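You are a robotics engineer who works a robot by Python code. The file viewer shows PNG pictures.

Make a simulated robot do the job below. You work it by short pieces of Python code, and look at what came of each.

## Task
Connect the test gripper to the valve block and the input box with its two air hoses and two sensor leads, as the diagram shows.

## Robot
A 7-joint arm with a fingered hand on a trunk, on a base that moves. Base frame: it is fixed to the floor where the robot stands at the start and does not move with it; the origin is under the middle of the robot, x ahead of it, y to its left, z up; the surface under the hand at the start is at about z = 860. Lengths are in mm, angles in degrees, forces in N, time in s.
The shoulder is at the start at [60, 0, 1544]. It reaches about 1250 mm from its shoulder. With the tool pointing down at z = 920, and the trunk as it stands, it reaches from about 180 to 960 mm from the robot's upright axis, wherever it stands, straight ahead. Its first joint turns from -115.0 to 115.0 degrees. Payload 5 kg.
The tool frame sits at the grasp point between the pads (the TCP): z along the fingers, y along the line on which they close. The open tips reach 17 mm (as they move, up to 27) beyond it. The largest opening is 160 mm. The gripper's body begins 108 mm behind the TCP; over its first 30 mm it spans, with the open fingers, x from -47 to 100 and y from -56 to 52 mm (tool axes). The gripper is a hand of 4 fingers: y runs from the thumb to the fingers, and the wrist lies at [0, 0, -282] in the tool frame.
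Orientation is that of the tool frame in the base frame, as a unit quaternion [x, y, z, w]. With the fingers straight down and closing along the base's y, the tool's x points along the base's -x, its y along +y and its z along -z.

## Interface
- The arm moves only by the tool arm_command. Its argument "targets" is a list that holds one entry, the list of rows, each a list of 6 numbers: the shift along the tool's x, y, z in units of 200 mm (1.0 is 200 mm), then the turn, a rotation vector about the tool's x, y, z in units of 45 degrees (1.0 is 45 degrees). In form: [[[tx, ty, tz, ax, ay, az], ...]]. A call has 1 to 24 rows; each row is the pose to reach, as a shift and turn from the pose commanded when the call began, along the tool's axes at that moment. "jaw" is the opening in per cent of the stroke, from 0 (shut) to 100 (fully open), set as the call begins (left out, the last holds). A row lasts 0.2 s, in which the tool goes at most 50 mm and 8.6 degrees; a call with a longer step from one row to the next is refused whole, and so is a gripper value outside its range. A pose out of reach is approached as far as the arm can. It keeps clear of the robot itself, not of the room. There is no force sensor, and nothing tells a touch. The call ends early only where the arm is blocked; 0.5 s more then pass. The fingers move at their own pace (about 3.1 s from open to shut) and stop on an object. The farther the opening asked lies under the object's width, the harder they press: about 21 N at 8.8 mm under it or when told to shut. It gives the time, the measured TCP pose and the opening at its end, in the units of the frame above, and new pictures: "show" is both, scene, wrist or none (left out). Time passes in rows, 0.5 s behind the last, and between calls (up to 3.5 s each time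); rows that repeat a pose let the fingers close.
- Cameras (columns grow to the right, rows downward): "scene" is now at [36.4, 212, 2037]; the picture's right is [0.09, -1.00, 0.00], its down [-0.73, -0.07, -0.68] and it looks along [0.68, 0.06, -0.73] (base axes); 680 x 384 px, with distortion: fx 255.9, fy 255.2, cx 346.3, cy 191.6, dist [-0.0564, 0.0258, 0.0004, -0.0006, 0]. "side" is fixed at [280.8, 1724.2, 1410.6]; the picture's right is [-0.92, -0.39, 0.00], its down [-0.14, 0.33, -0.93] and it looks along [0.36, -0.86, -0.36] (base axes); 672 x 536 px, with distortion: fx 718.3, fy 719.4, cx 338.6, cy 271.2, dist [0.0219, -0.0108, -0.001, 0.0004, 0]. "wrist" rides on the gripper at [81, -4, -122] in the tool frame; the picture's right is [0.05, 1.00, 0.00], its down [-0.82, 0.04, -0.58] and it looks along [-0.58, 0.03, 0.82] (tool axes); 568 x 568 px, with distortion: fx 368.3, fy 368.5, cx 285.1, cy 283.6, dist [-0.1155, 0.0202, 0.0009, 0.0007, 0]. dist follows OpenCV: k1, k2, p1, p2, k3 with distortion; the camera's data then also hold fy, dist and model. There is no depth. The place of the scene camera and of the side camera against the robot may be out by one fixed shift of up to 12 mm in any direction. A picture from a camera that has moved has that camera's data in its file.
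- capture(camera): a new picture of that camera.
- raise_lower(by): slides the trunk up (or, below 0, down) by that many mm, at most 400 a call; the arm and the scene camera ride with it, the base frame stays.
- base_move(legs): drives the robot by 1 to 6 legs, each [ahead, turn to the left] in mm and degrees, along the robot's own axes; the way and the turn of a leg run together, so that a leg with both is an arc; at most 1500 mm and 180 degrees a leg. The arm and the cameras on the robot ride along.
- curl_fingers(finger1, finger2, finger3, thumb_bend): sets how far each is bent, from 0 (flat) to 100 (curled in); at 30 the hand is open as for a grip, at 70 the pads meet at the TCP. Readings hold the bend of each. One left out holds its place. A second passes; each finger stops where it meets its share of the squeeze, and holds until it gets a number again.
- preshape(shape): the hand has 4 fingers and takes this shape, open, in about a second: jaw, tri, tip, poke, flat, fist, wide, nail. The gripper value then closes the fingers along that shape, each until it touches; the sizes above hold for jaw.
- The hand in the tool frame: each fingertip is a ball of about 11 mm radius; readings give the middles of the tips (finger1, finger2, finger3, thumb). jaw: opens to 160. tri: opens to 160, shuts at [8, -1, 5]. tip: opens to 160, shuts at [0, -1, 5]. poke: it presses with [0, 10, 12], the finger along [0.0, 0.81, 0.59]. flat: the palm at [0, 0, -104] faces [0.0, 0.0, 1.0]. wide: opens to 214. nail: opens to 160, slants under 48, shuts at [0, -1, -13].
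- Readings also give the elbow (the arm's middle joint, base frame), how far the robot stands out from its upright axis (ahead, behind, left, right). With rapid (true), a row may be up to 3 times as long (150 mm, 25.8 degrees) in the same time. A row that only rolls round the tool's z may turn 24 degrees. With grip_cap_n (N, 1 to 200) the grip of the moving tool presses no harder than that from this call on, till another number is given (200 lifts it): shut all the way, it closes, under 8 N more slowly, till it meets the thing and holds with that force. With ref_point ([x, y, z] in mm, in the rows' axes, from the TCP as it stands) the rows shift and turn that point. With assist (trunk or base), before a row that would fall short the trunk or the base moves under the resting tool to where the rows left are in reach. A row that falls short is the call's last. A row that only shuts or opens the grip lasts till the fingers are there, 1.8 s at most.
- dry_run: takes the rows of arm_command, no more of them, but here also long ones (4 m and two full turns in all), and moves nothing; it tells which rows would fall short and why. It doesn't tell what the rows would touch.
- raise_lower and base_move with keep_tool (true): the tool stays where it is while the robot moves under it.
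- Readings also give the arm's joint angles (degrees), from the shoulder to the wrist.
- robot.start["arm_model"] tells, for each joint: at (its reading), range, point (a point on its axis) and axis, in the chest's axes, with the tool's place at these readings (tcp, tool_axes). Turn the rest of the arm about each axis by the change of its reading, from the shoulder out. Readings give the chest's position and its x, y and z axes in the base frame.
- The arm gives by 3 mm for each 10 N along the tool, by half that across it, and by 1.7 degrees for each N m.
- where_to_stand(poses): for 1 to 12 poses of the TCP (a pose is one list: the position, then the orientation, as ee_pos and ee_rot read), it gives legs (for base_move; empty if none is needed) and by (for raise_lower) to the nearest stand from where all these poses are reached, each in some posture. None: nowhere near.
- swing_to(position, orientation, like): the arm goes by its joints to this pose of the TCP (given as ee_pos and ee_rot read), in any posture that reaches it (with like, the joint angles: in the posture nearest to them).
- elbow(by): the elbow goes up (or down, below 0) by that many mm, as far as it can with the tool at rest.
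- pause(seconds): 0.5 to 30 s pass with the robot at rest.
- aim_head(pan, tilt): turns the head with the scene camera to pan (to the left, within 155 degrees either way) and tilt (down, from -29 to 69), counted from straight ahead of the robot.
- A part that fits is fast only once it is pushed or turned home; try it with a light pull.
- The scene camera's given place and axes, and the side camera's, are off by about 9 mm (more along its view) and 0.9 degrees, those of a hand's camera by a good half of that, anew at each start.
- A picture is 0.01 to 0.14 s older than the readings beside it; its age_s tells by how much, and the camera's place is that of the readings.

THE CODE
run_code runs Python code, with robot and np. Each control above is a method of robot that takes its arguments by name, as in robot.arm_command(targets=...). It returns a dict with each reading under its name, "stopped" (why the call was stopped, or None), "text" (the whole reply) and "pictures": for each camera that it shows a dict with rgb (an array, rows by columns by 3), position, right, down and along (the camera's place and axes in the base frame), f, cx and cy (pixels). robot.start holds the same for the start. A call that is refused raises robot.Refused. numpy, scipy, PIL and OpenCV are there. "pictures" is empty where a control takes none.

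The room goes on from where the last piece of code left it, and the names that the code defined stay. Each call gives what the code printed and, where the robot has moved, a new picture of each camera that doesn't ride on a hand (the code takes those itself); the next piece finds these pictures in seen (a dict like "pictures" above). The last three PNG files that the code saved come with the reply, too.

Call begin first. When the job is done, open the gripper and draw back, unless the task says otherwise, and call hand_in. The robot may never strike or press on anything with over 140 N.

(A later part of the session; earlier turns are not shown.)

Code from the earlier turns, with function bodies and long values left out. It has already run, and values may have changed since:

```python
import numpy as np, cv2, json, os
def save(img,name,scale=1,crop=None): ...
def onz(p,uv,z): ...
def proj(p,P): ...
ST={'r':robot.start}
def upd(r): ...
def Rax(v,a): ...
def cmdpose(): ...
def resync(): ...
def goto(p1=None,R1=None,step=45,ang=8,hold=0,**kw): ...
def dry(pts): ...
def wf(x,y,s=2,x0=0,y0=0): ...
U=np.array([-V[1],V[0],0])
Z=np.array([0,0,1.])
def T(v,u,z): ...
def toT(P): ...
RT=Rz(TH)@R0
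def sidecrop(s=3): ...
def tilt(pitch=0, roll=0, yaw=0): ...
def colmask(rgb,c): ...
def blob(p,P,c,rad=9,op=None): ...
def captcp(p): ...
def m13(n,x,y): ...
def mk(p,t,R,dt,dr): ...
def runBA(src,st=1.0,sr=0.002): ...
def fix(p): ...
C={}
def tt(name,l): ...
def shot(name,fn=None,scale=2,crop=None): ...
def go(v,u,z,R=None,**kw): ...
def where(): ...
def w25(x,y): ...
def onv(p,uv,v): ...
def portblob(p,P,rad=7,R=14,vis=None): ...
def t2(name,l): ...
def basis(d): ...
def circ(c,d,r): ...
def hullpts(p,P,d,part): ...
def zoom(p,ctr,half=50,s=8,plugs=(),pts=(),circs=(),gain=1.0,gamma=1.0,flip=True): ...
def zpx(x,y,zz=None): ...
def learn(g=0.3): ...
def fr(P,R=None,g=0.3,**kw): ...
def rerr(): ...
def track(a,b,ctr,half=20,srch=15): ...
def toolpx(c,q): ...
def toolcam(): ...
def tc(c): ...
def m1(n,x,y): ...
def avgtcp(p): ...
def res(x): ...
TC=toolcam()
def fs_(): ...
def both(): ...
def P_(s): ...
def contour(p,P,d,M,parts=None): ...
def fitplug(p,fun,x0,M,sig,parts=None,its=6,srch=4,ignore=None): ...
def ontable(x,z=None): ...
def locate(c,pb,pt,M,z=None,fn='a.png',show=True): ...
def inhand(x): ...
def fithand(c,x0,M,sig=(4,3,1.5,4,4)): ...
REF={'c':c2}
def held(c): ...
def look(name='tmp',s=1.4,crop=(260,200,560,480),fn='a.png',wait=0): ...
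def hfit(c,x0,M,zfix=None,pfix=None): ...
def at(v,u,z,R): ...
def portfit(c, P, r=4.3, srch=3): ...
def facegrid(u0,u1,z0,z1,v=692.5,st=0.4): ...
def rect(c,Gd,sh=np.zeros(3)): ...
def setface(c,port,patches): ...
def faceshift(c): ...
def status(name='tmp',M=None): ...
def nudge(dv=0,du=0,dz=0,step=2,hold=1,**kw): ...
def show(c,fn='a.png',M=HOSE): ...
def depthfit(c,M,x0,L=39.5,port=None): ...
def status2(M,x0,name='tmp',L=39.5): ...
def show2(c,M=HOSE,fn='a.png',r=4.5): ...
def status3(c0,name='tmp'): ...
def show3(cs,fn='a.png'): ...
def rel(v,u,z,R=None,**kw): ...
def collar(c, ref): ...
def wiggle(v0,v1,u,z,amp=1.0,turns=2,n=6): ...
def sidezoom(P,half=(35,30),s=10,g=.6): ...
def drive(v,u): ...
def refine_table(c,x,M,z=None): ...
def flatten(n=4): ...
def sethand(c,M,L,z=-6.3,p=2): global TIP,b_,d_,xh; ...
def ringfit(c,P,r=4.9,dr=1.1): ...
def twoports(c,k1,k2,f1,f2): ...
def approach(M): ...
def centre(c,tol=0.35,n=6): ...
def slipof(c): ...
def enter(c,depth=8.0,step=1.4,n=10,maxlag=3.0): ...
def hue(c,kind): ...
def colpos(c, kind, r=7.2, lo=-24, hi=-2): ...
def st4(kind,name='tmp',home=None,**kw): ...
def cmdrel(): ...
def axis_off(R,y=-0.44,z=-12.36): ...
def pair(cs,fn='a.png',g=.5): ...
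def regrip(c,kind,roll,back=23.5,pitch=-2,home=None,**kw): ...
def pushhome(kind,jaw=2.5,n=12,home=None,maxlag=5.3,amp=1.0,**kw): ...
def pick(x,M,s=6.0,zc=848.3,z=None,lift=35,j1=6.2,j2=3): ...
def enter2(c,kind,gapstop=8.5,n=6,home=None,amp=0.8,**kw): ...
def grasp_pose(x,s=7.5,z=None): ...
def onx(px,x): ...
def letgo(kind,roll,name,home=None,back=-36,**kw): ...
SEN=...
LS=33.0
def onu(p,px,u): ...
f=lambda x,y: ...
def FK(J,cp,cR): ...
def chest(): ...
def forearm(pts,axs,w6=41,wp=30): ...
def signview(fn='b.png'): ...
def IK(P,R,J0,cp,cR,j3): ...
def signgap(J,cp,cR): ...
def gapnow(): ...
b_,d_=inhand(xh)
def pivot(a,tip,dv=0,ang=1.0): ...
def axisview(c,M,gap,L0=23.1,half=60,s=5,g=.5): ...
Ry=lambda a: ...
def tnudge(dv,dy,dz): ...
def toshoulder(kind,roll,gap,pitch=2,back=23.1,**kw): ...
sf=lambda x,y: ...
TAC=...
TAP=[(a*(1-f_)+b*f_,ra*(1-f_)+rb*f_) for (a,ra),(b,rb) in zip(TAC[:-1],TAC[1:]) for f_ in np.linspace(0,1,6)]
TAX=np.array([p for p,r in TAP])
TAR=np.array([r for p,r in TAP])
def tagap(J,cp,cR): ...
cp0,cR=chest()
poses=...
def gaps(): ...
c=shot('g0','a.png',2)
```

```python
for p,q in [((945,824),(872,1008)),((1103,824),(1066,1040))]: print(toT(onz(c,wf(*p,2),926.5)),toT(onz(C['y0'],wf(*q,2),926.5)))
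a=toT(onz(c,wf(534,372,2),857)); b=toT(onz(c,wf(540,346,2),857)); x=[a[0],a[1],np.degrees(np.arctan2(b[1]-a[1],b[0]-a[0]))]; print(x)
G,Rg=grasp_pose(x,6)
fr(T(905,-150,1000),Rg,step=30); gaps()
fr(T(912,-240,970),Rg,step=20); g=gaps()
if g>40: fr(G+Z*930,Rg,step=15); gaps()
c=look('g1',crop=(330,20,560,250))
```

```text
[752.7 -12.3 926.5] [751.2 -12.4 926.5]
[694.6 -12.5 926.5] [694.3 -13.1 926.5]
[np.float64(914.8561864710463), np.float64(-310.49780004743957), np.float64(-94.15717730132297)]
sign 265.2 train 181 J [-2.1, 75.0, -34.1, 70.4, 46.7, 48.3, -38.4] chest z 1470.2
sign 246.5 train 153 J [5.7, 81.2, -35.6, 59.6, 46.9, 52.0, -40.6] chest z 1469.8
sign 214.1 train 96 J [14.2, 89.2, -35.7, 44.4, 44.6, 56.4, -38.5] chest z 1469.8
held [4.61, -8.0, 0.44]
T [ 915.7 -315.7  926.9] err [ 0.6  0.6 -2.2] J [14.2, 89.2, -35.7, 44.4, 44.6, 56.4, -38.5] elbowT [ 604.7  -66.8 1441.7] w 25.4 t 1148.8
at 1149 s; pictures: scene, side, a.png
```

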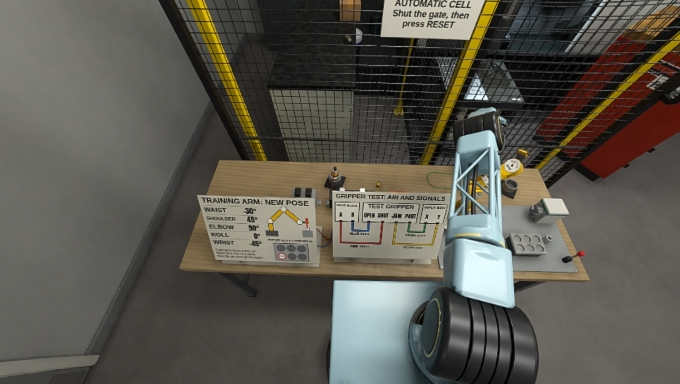

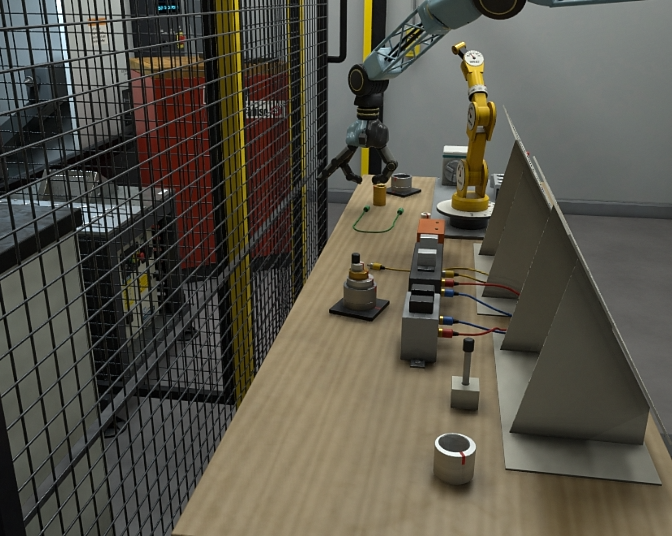

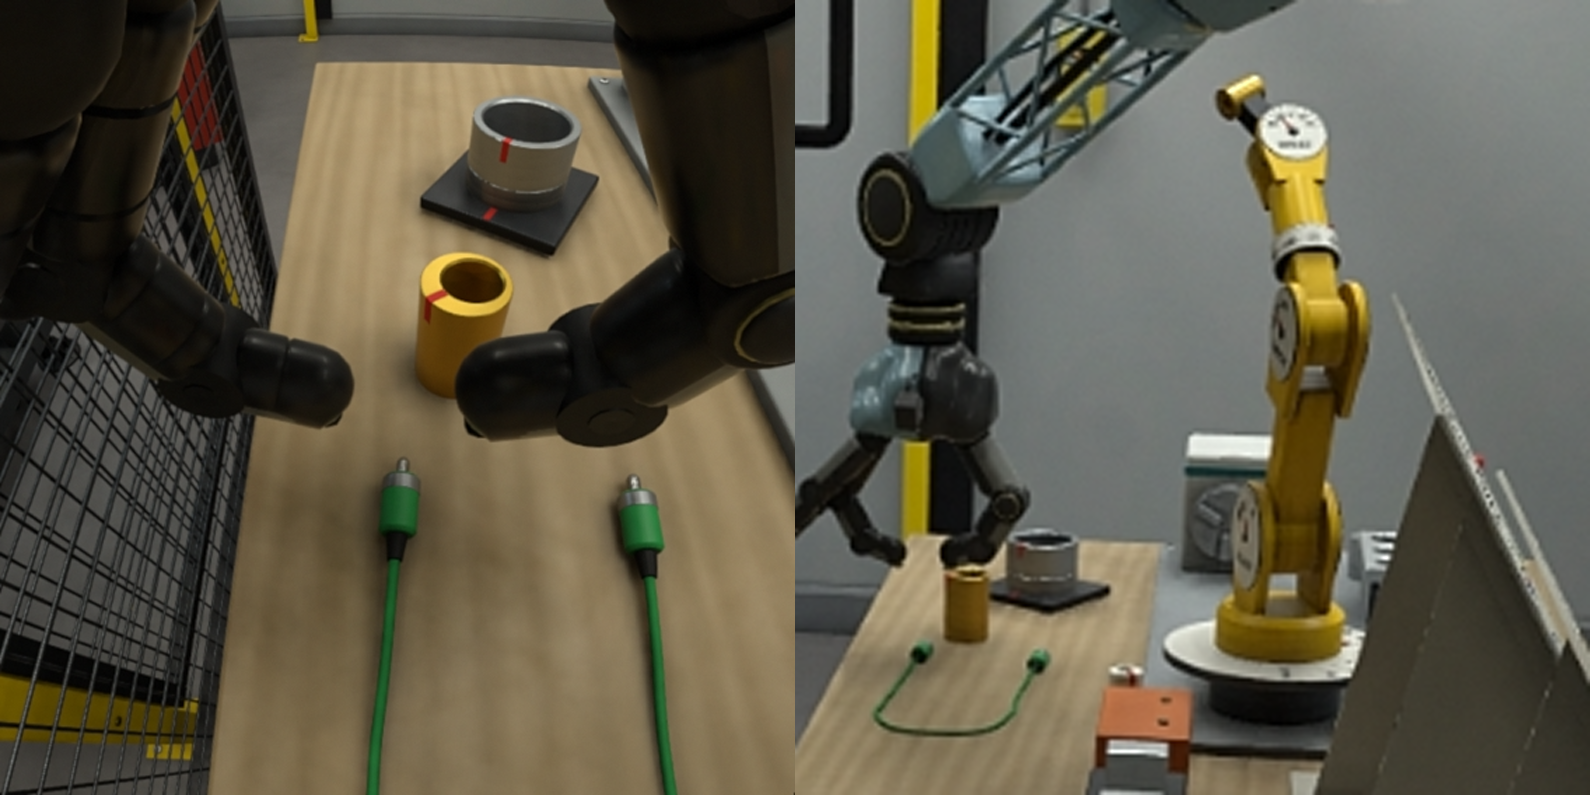

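```python
def pick2(x,M,s=6.0,zc=854.5,z=None,lift=35):
    G,Rg=grasp_pose(x,s,z)
    fr(G+Z*895,Rg,step=12,ang=4); g=gaps(); fr(G+Z*870,Rg,step=6,g=.5); g=gaps()
    if g<15: return
    c=shot('pk0'); x2,e=refine_table(c,x,M,z); print('refit',x2,e); where()
    G2,Rg=grasp_pose(x2,s,z); corr=cmdpose()[0]-c['t']; corr[2]*=.5; G2=G2+corr; print('shift',toT(G2-G))
    goto(G2+Z*861,Rg,step=4); goto(G2+Z*zc,Rg,step=2,hold=1); c0=shot('pk1'); where(); gaps()
    goto(jaw=3,grip_cap_n=8,hold=7); fs_(); cm=shot('pk1b')
    goto(G2+Z*(zc+6),Rg,step=2); goto(G2+Z*(zc+24),Rg,step=5); goto(cmdpose()[0]+Z*.3,jaw=0,grip_cap_n=200,hold=3); fs_()
    upd(robot.curl_fingers(finger1=0,finger3=0)); upd(robot.pause(seconds=1)); fs_()
    goto(G2+Z*(zc+lift),Rg,step=7,hold=1)
    c1=shot('pk2'); REF['c']=c1
    xh,e=hfit(c1,[s,-1.5,-2,0,0],M,zfix=-2); print('in hand',xh,e)
    q=tc(c1); ct=proj(TC,[-5,0,-4])[0]
    save(np.hstack([zoom(c0,ct,70,3,gamma=.7),zoom(cm,ct,70,3,gamma=.7),zoom(c1,ct,70,3,gamma=.7),zoom(q,ct,70,3,plugs=[(*inhand(xh),M)],gamma=.7)]),'a.png')
    return xh
x=locate(c,wf(398,528,1.4),wf(403,460,1.4),SEN,show=False)
xh=pick2(x,SEN,6.0)
```

```text
plug v,u,yaw [ 916.1 -307.3  -96.5] (107, -0.0, 0.26)
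sign 190.4 train 87 J [15.0, 92.7, -35.5, 40.4, 44.5, 56.0, -35.1] chest z 1469.8
sign 174.2 train 77 J [15.9, 95.2, -35.0, 37.6, 44.4, 55.2, -33.8] chest z 1469.8
refit [ 915.8 -307.1  -96.1] (116, -0.08, 0.46)
T [ 915.4 -314.   870.2] err [-0.2 -0.3  0.1] J [15.9, 95.2, -35.0, 37.6, 44.4, 55.2, -33.8] elbowT [ 593.8  -81.7 1388.6] w 25.4 t 1151.5
shift [0. 0. 0.]
T [ 915.4 -312.5  854.2] err [-0.4  0.8 -0.3] J [16.4, 97.1, -35.0, 35.3, 43.9, 55.1, -33.5] elbowT [ 589.   -82.6 1372.6] w 25.4 t 1153.9
sign 163.4 train 68 J [16.4, 97.1, -35.0, 35.3, 43.9, 55.1, -33.5] chest z 1469.8
nail 6.7 [23.0, 73.0, 21.0, 58.0] [[29.3, 99.6, 1.8], [0.6, 13.1, -12.4], [-30.2, 101.8, 1.4], [-0.1, -18.3, -13.9]]
nail 4.7 [26.0, 74.0, 26.0, 58.0] [[30.5, 96.2, 3.6], [-0.3, 12.3, -11.7], [-29.9, 96.6, 3.7], [-0.3, -17.9, -13.1]]
fingers 132.2 [0.0, 74.0, 3.0, 58.0] [[30.5, 126.6, -15.4], [-0.3, 12.3, -11.7], [-30.0, 122.0, -12.1], [-0.3, -17.9, -13.1]]
in hand [ 5.4 -2.3 -2.   2.4 -0.1] (83, -0.01, 0.29)
at 1163 s; pictures: scene, side, a.png
```

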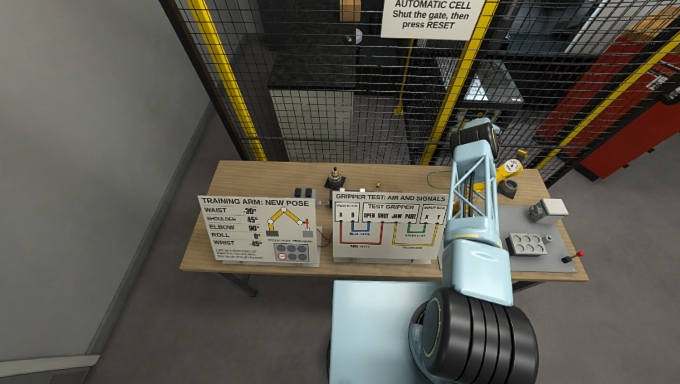

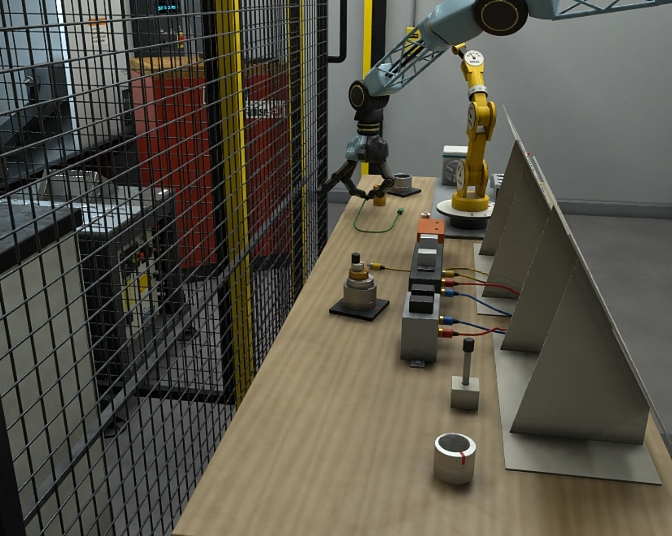

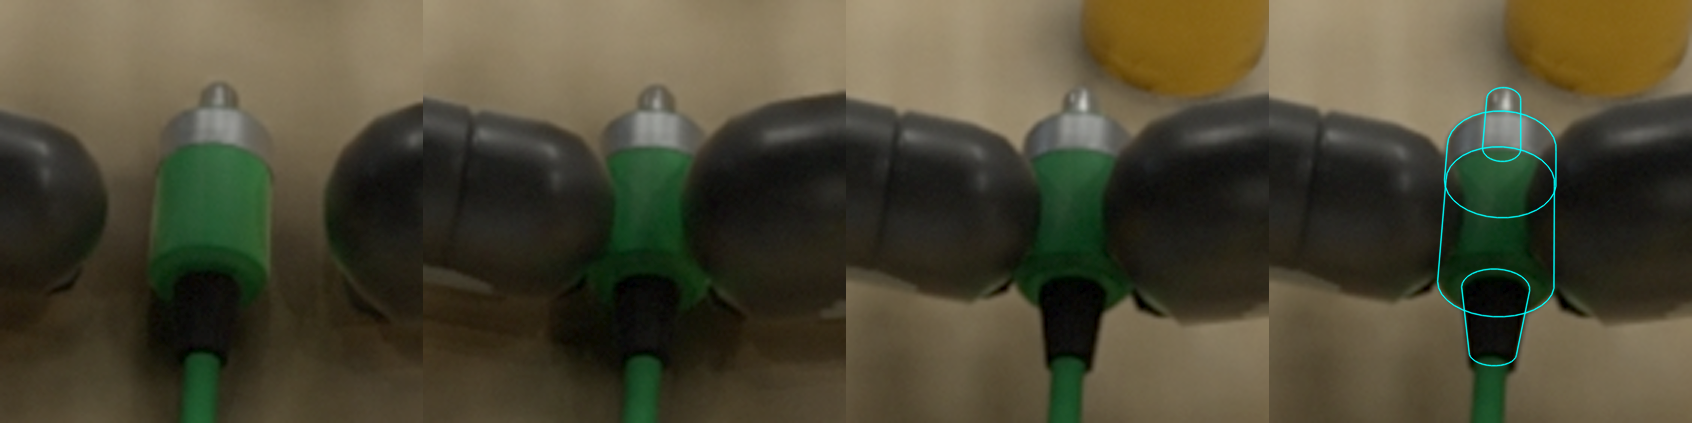

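```python
xh=np.array([5.4,-2.3,-2,1.5,-0.1])
fr(T(913,-290,960),tilt(0,0,-95),step=15,ang=4); gaps(); fr(T(905,-170,1060),tilt(0,0,-80),step=22,ang=5); gaps()
fr(T(915,-60,1130),tilt(0,0,-70),step=18,ang=5); fr(T(930,20,1170),tilt(0,0,-55),step=14,ang=4); gaps()
c=look('tmp',crop=(290,70,520,310))
```

```text
sign 240.9 train 123 J [10.5, 84.2, -35.3, 52.8, 45.0, 54.2, -39.3] chest z 1472.4
sign 301.5 train 181 J [-0.8, 70.1, -34.1, 72.1, 42.8, 50.3, -52.0] chest z 1472.5
sign 389.0 train 290 J [-14.7, 59.6, -33.0, 76.5, 35.2, 54.0, -60.2] chest z 1470.7
held [-0.31, 0.6, 0.9]
T [ 930.1   20.9 1169. ] err [ 0.1  0.6 -0.7] J [-14.7, 59.6, -33.0, 76.5, 35.2, 54.0, -60.2] elbowT [ 562.7  167.9 1693.2] w 132.1 t 1170.9
at 1171 s; pictures: scene, side, a.png
```

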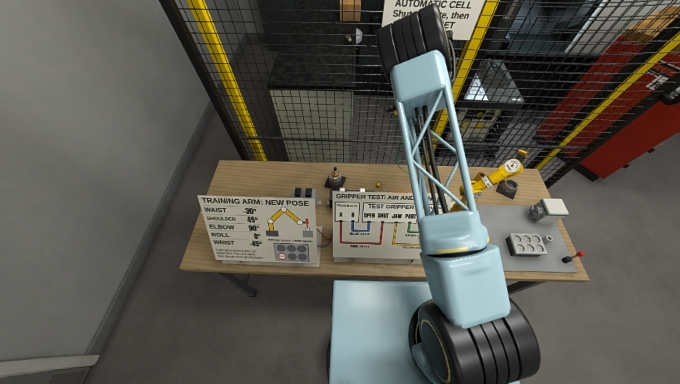

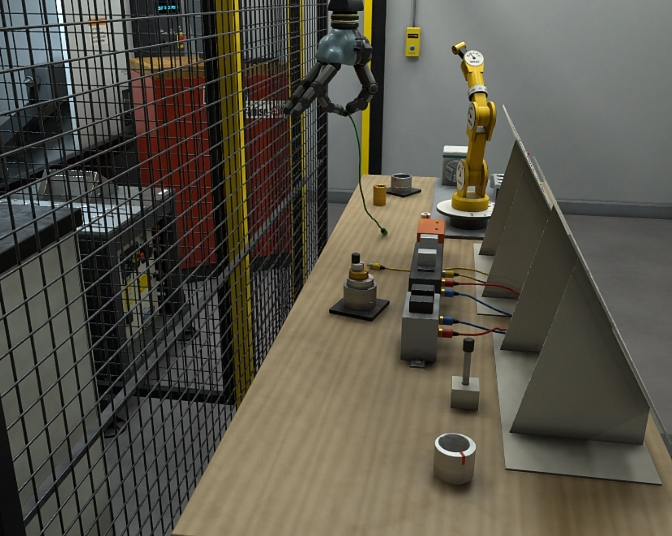

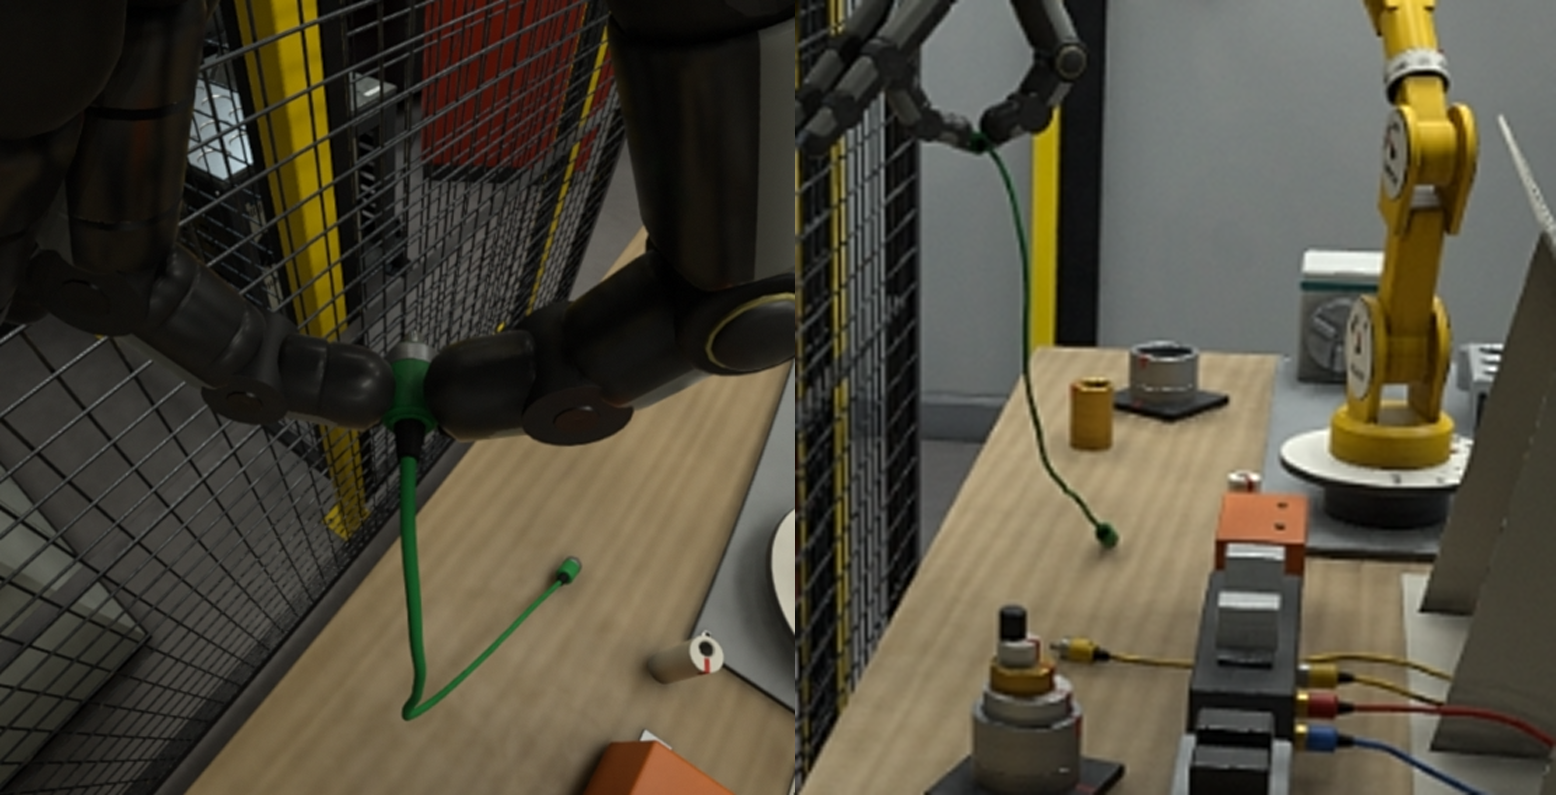

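```python
fr(T(960,50,1200),tilt(0,0,-35),step=9,ang=3); fr(T(990,75,1222),tilt(0,0,-5),step=8,ang=3); gaps()
c=look('tmp',crop=(260,60,520,340),wait=1)
```

```text
sign 443.5 train 381 J [-11.4, 60.1, -24.3, 62.4, 23.9, 62.2, -97.4] chest z 1471.0
held [-1.13, 8.0, 0.54]
T [ 989.2   76.7 1222.8] err [-0.5  1.2  0.5] J [-11.3, 60.1, -24.3, 62.3, 23.9, 62.2, -97.3] elbowT [ 571.4  148.3 1684.4] w 132.1 t 1176.4
at 1176 s; pictures: scene, side, a.png
```

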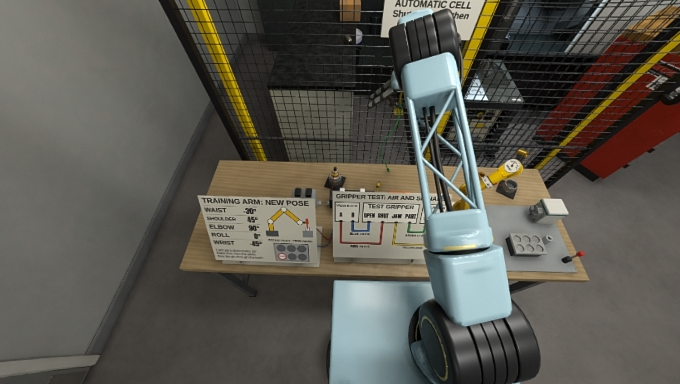

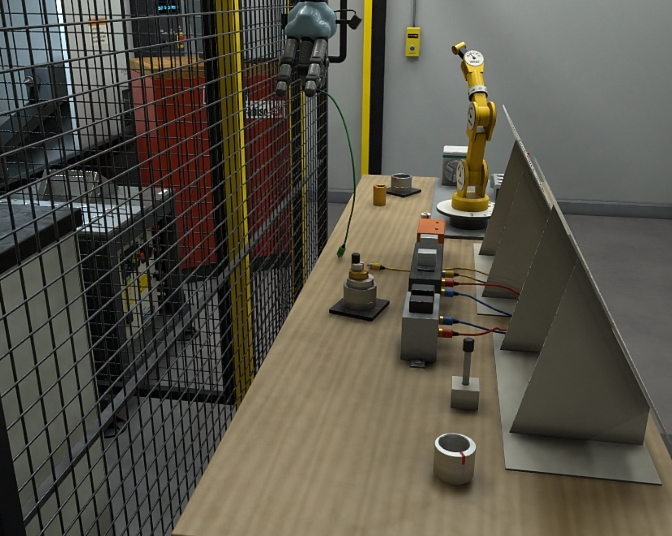

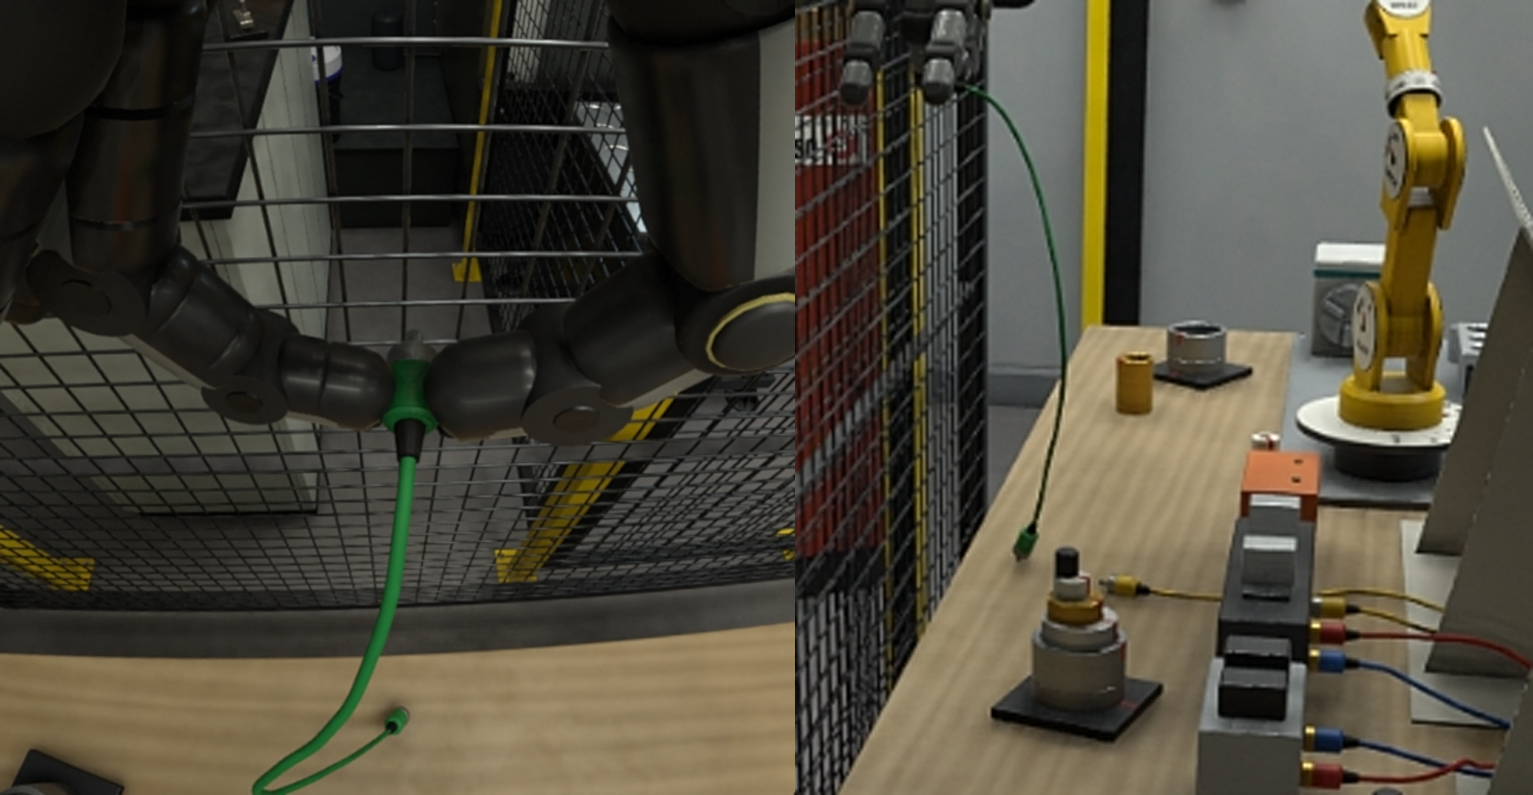

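```python
fr(T(985,-5,1226),tilt(0,0,0),step=7,ang=3); upd(robot.pause(seconds=1)); ca=shot('tmp2')
fr(T(900,40,1195),tilt(0,0,0),step=8,ang=3)
c=look('tmp',crop=(280,80,520,340),wait=.5); save(ca['rgb'][::-1,::-1].copy(),'b.png')
```

```text
held [-2.02, 7.35, 0.68]
T [ 898.    40.1 1194.2] err [-1.4  0.  -0.5] J [-11.1, 52.1, -22.7, 83.3, 23.8, 49.3, -108.6] elbowT [ 536.3  142.1 1747.1] w 132.1 t 1184.5
at 1185 s; pictures: scene, side, a.png, b.png
```

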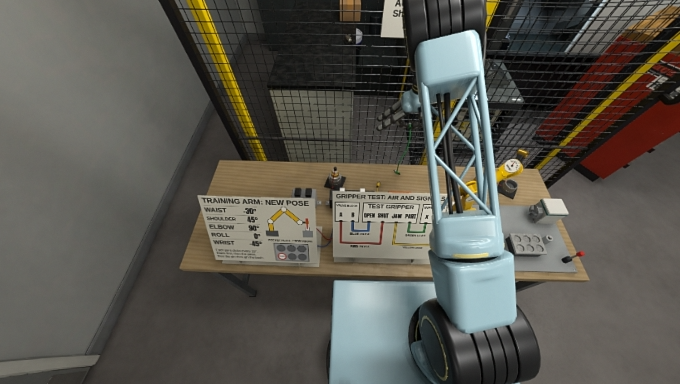

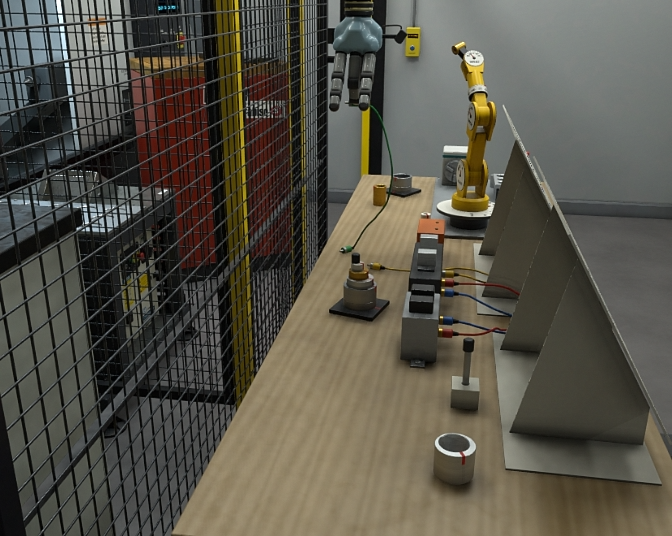

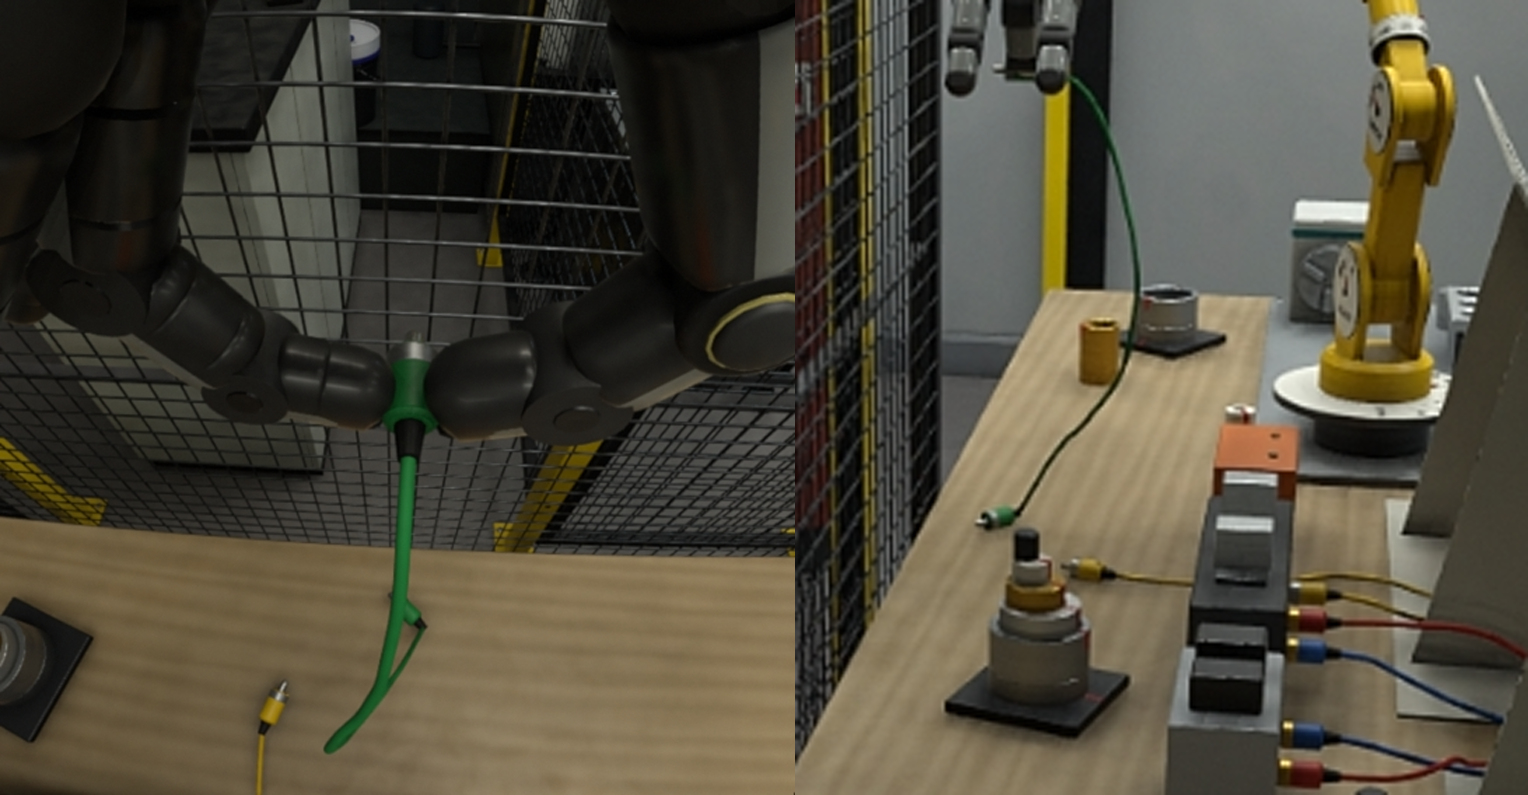

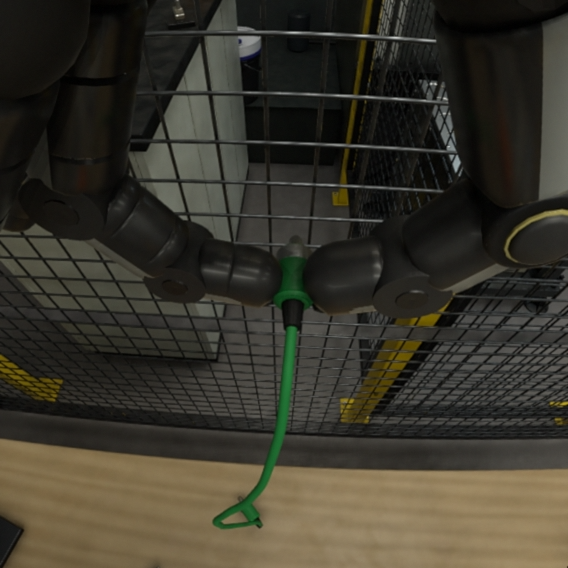

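```python
fr(T(835,120,1140),tilt(3,0,0),step=9,ang=3); fr(T(790,135,1070),tilt(5,0,0),step=9,ang=3)
c=look('tmp',crop=(300,120,540,340),wait=.5)
```

```text
held [-1.86, 7.11, 0.7]
T [ 790.5  136.  1069.3] err [ 0.3  0.7 -0.5] J [-18.0, 55.6, -18.6, 96.8, 26.8, 37.0, -105.6] elbowT [ 541.7  199.6 1718.9] w 132.1 t 1195.1
at 1195 s; pictures: scene, side, a.png
```

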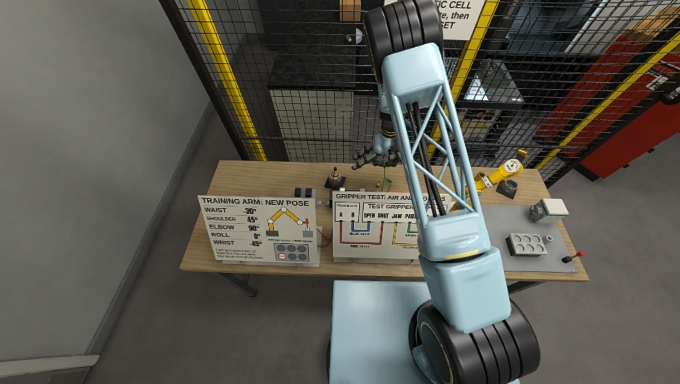

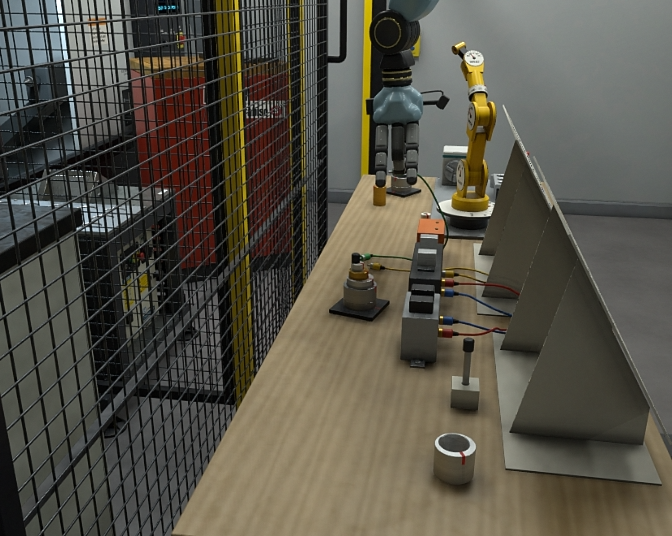

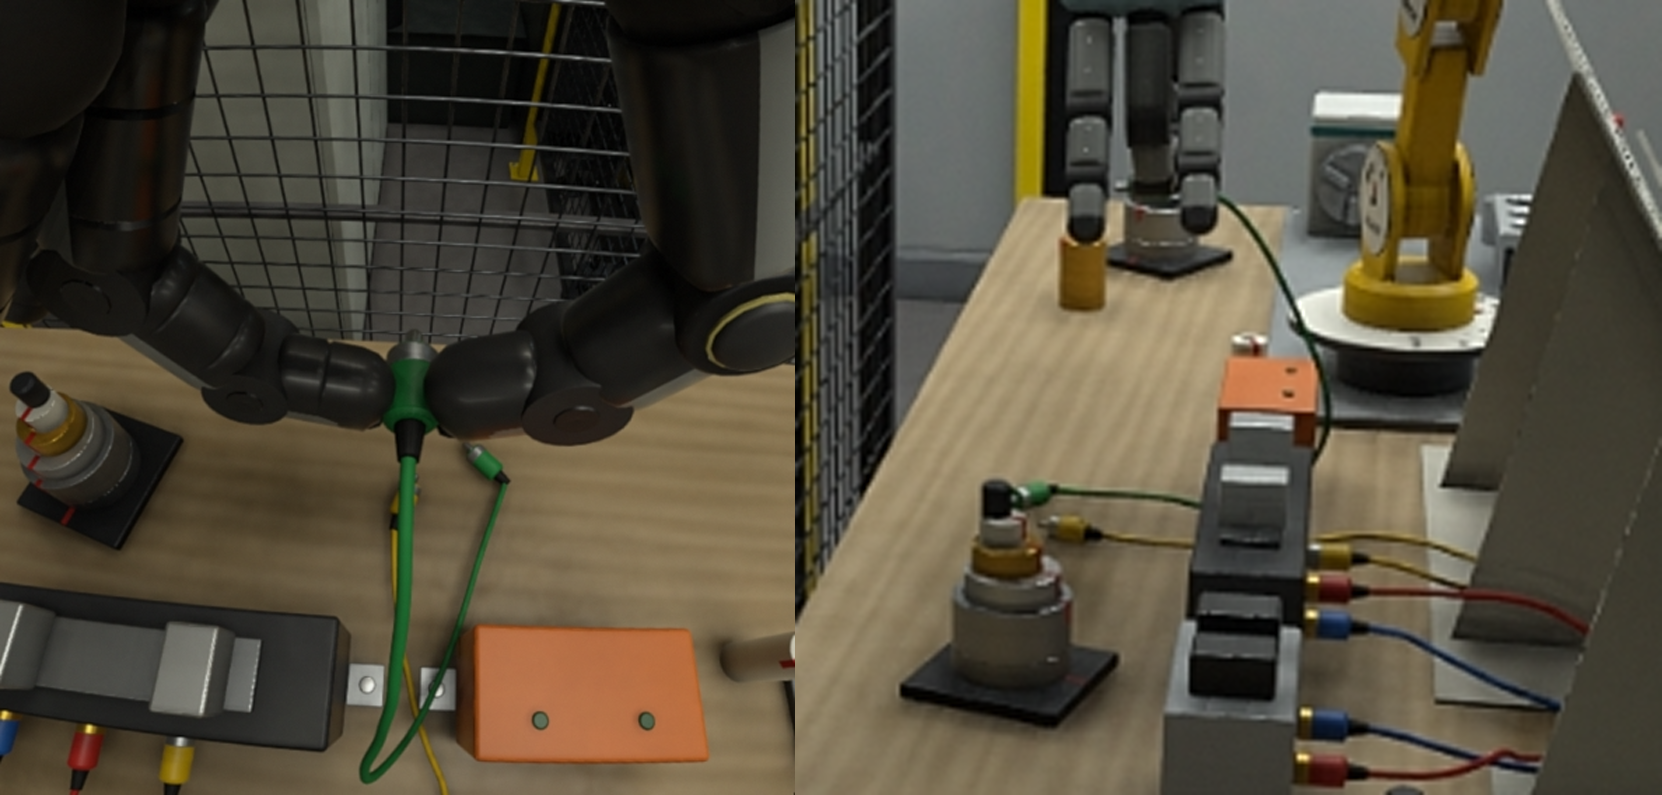

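```python
fr(T(750,120,1020),tilt(5,10,0),step=10,ang=3); gaps(); fr(T(690,72,990),tilt(6,18,0),step=10,ang=3); gaps()
c=shot('X0','a.png',2); where(); fs_()
```

```text
sign 202.4 train 222 J [-5.2, 56.9, -7.9, 102.0, 34.4, 30.6, -119.6] chest z 1469.6
sign 140.7 train 124 J [10.4, 58.6, 1.3, 107.6, 36.4, 27.1, -132.6] chest z 1469.6
T [691.3  70.6 989.6] err [ 0.9 -1.  -0.3] J [10.4, 58.6, 1.3, 107.6, 36.4, 27.1, -132.6] elbowT [ 566.4   -0.  1691.9] w 132.1 t 1203.2
fingers 132.1 [0.0, 74.0, 3.0, 58.0] [[30.5, 126.6, -15.4], [-0.3, 12.3, -11.7], [-30.0, 122.0, -12.1], [-0.3, -17.9, -13.1]]
at 1203 s; pictures: scene, side, a.png
```

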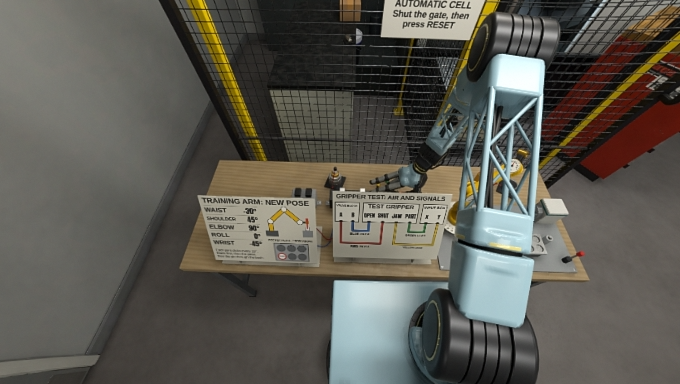

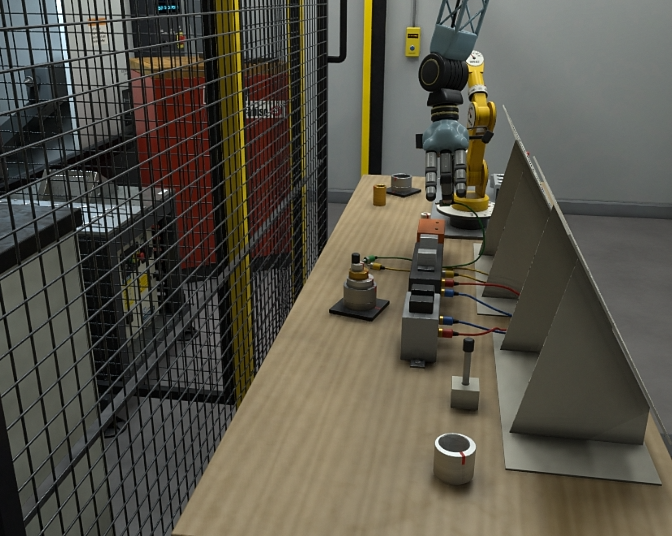

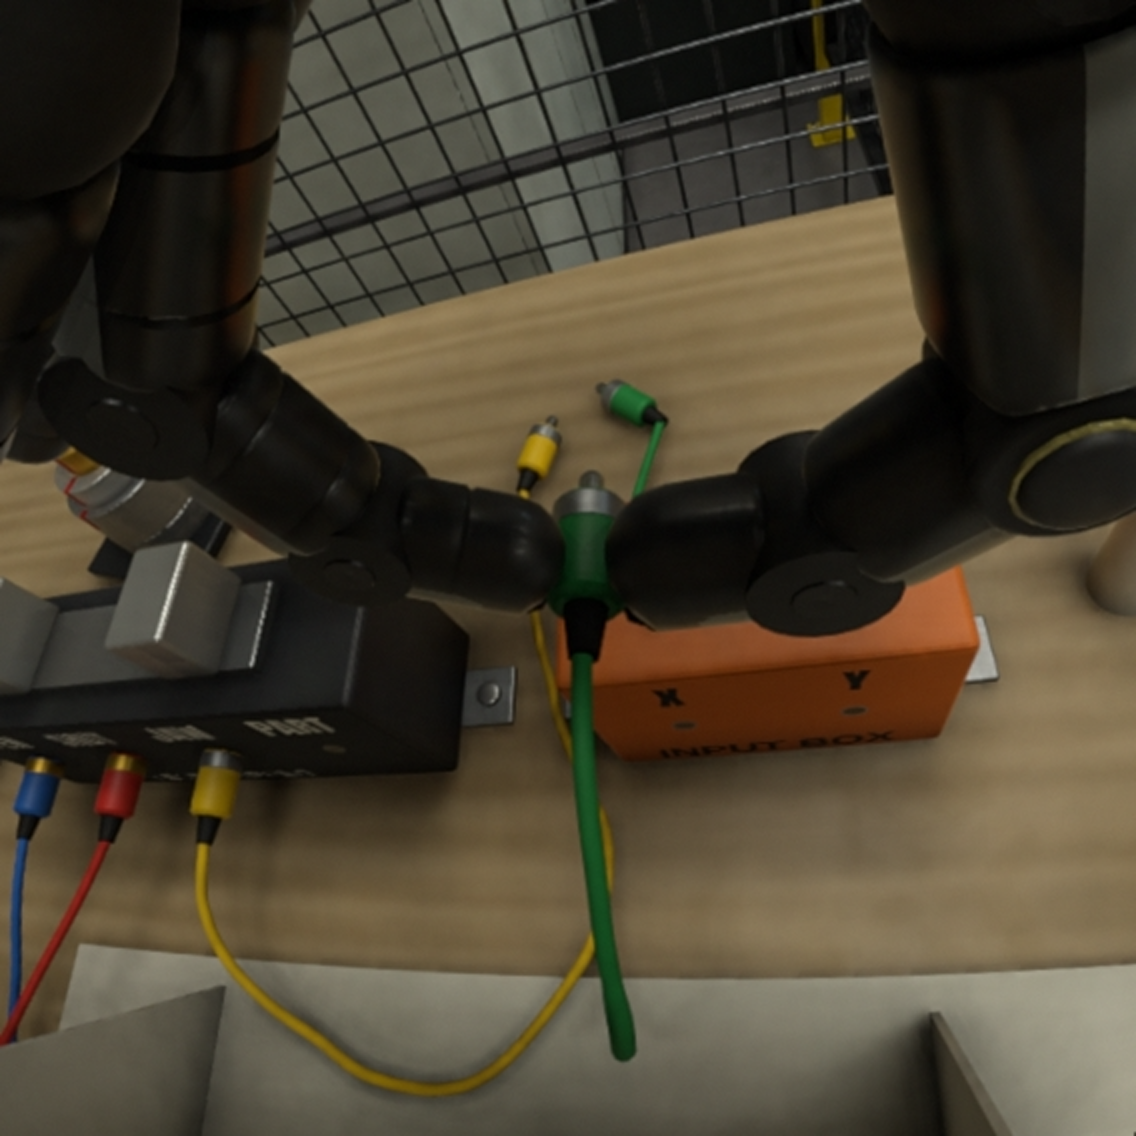

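```python
for nm,p in [('X',(684,726)),('Y',(854,711)),('PART',(334,749)),('gtop',(347,708)),('gbot',(456,768)),('boxtop',(978,648)),('boxbot',(936,737))]: print(nm,toT(onv(c,wf(*p,2),692.5)))
for nm,p in [('gusL',(930,1015)),('gusR',(940,1012)),('gus2',(224,988))]: print(nm,toT(onz(c,wf(*p,2),852)))
for p in [(1010,1134),(998,1134)]: print([toT(onu(c,wf(*p,2),uu)).tolist() for uu in (3,5,7)])
print('rail',toT(onv(c,wf(252,667,2),702)),toT(onv(c,wf(253,680,2),702)))
print('cam',toT(c['position']), TC['position'])
```

```text
X [692.5  65.8 892.6]
Y [692.5  16.4 893. ]
PART [692.5 189.1 892.5]
gtop [692.5 158.6 931.5]
gbot [692.5 156.6 860.7]
boxtop [692.5 -11.2 932.1]
boxbot [692.5 -10.6 857.5]
gusL [611.8   3.7 852. ]
gusR [612.5   0.8 852. ]
gus2 [611.3 252.4 852. ]
[[596.4575177004657, 3.0000000000000018, 942.1611630991721], [598.3552234373572, 5.00000000000001, 953.3342500082562], [600.2529291742488, 6.9999999999999885, 964.5073369173404]]
[[594.4213522321419, 2.9999999999999836, 930.1107841496864], [596.4561057307028, 5.000000000000006, 942.094943384663], [598.4908592292638, 7.000000000000001, 954.0791026196397]]
rail [702.  184.4 946.1] [702.  191.5 936.7]
cam [ 624.7   32.7 1108.2] [  78.    -2.  -117.4]
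at 1203 s; pictures: none, as the robot has not moved
```

```python
RI=tilt(0,19,0)
upd(robot.curl_fingers(finger3=22)); upd(robot.curl_fingers(finger3=0)); upd(robot.pause(seconds=1)); fs_()
c=shot('X0'); print(hfit(c,xh,SEN,zfix=-2)); sethand(c,SEN,LS,z=-2,p=1); ch=c
fr(T(660,69,960),tilt(2,19,0),step=10,ang=3); gaps(); fr(at(683,66,925,RI),RI,step=10,ang=3); gaps(); where()
c=look('tmp',crop=(400,140,560,320),wait=.5)
ct=proj(TC,[-7,0,-3])[0]; save(np.hstack([zoom(tc(ch),ct,55,6,gamma=.6),zoom(tc(ch),ct,55,6,plugs=[(b_,d_,SEN)],gamma=.6)]),'b.png')
```

```text
fingers 132.7 [0.0, 74.0, 13.0, 58.0] [[30.5, 126.6, -15.4], [-0.3, 12.3, -11.7], [-29.4, 109.9, -2.5], [-0.3, -17.9, -13.1]]
(array([ 5.1, -2.4, -2. ,  2.3,  0.1]), (88, -0.02, 0.26))
in hand [ 5.5 -2.4 -2.   1.  -0. ] (87, -0.0, 0.25) tip [-27.5  -2.4  -1.4]
sign 95.5 train 95 J [18.8, 61.0, 9.2, 112.8, 38.3, 16.2, -140.7] chest z 1471.5
sign 59.2 train 80 J [22.0, 65.5, 12.2, 111.9, 40.0, 11.1, -145.6] chest z 1470.9
T [654.9  68.2 924.8] err [-0.4 -0.4  0.3] J [22.0, 65.5, 12.2, 111.9, 40.0, 11.1, -145.6] elbowT [ 565.   -89.  1641.5] w 132.7 t 1208.8
held [-0.97, 0.37, 0.78]
T [654.7  68.5 924.7] err [-0.6 -0.   0.2] J [22.1, 65.5, 12.3, 112.0, 40.0, 11.0, -145.6] elbowT [ 568.9  -87.4 1638.5] w 132.7 t 1209.3
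at 1209 s; pictures: scene, side, a.png, b.png
```

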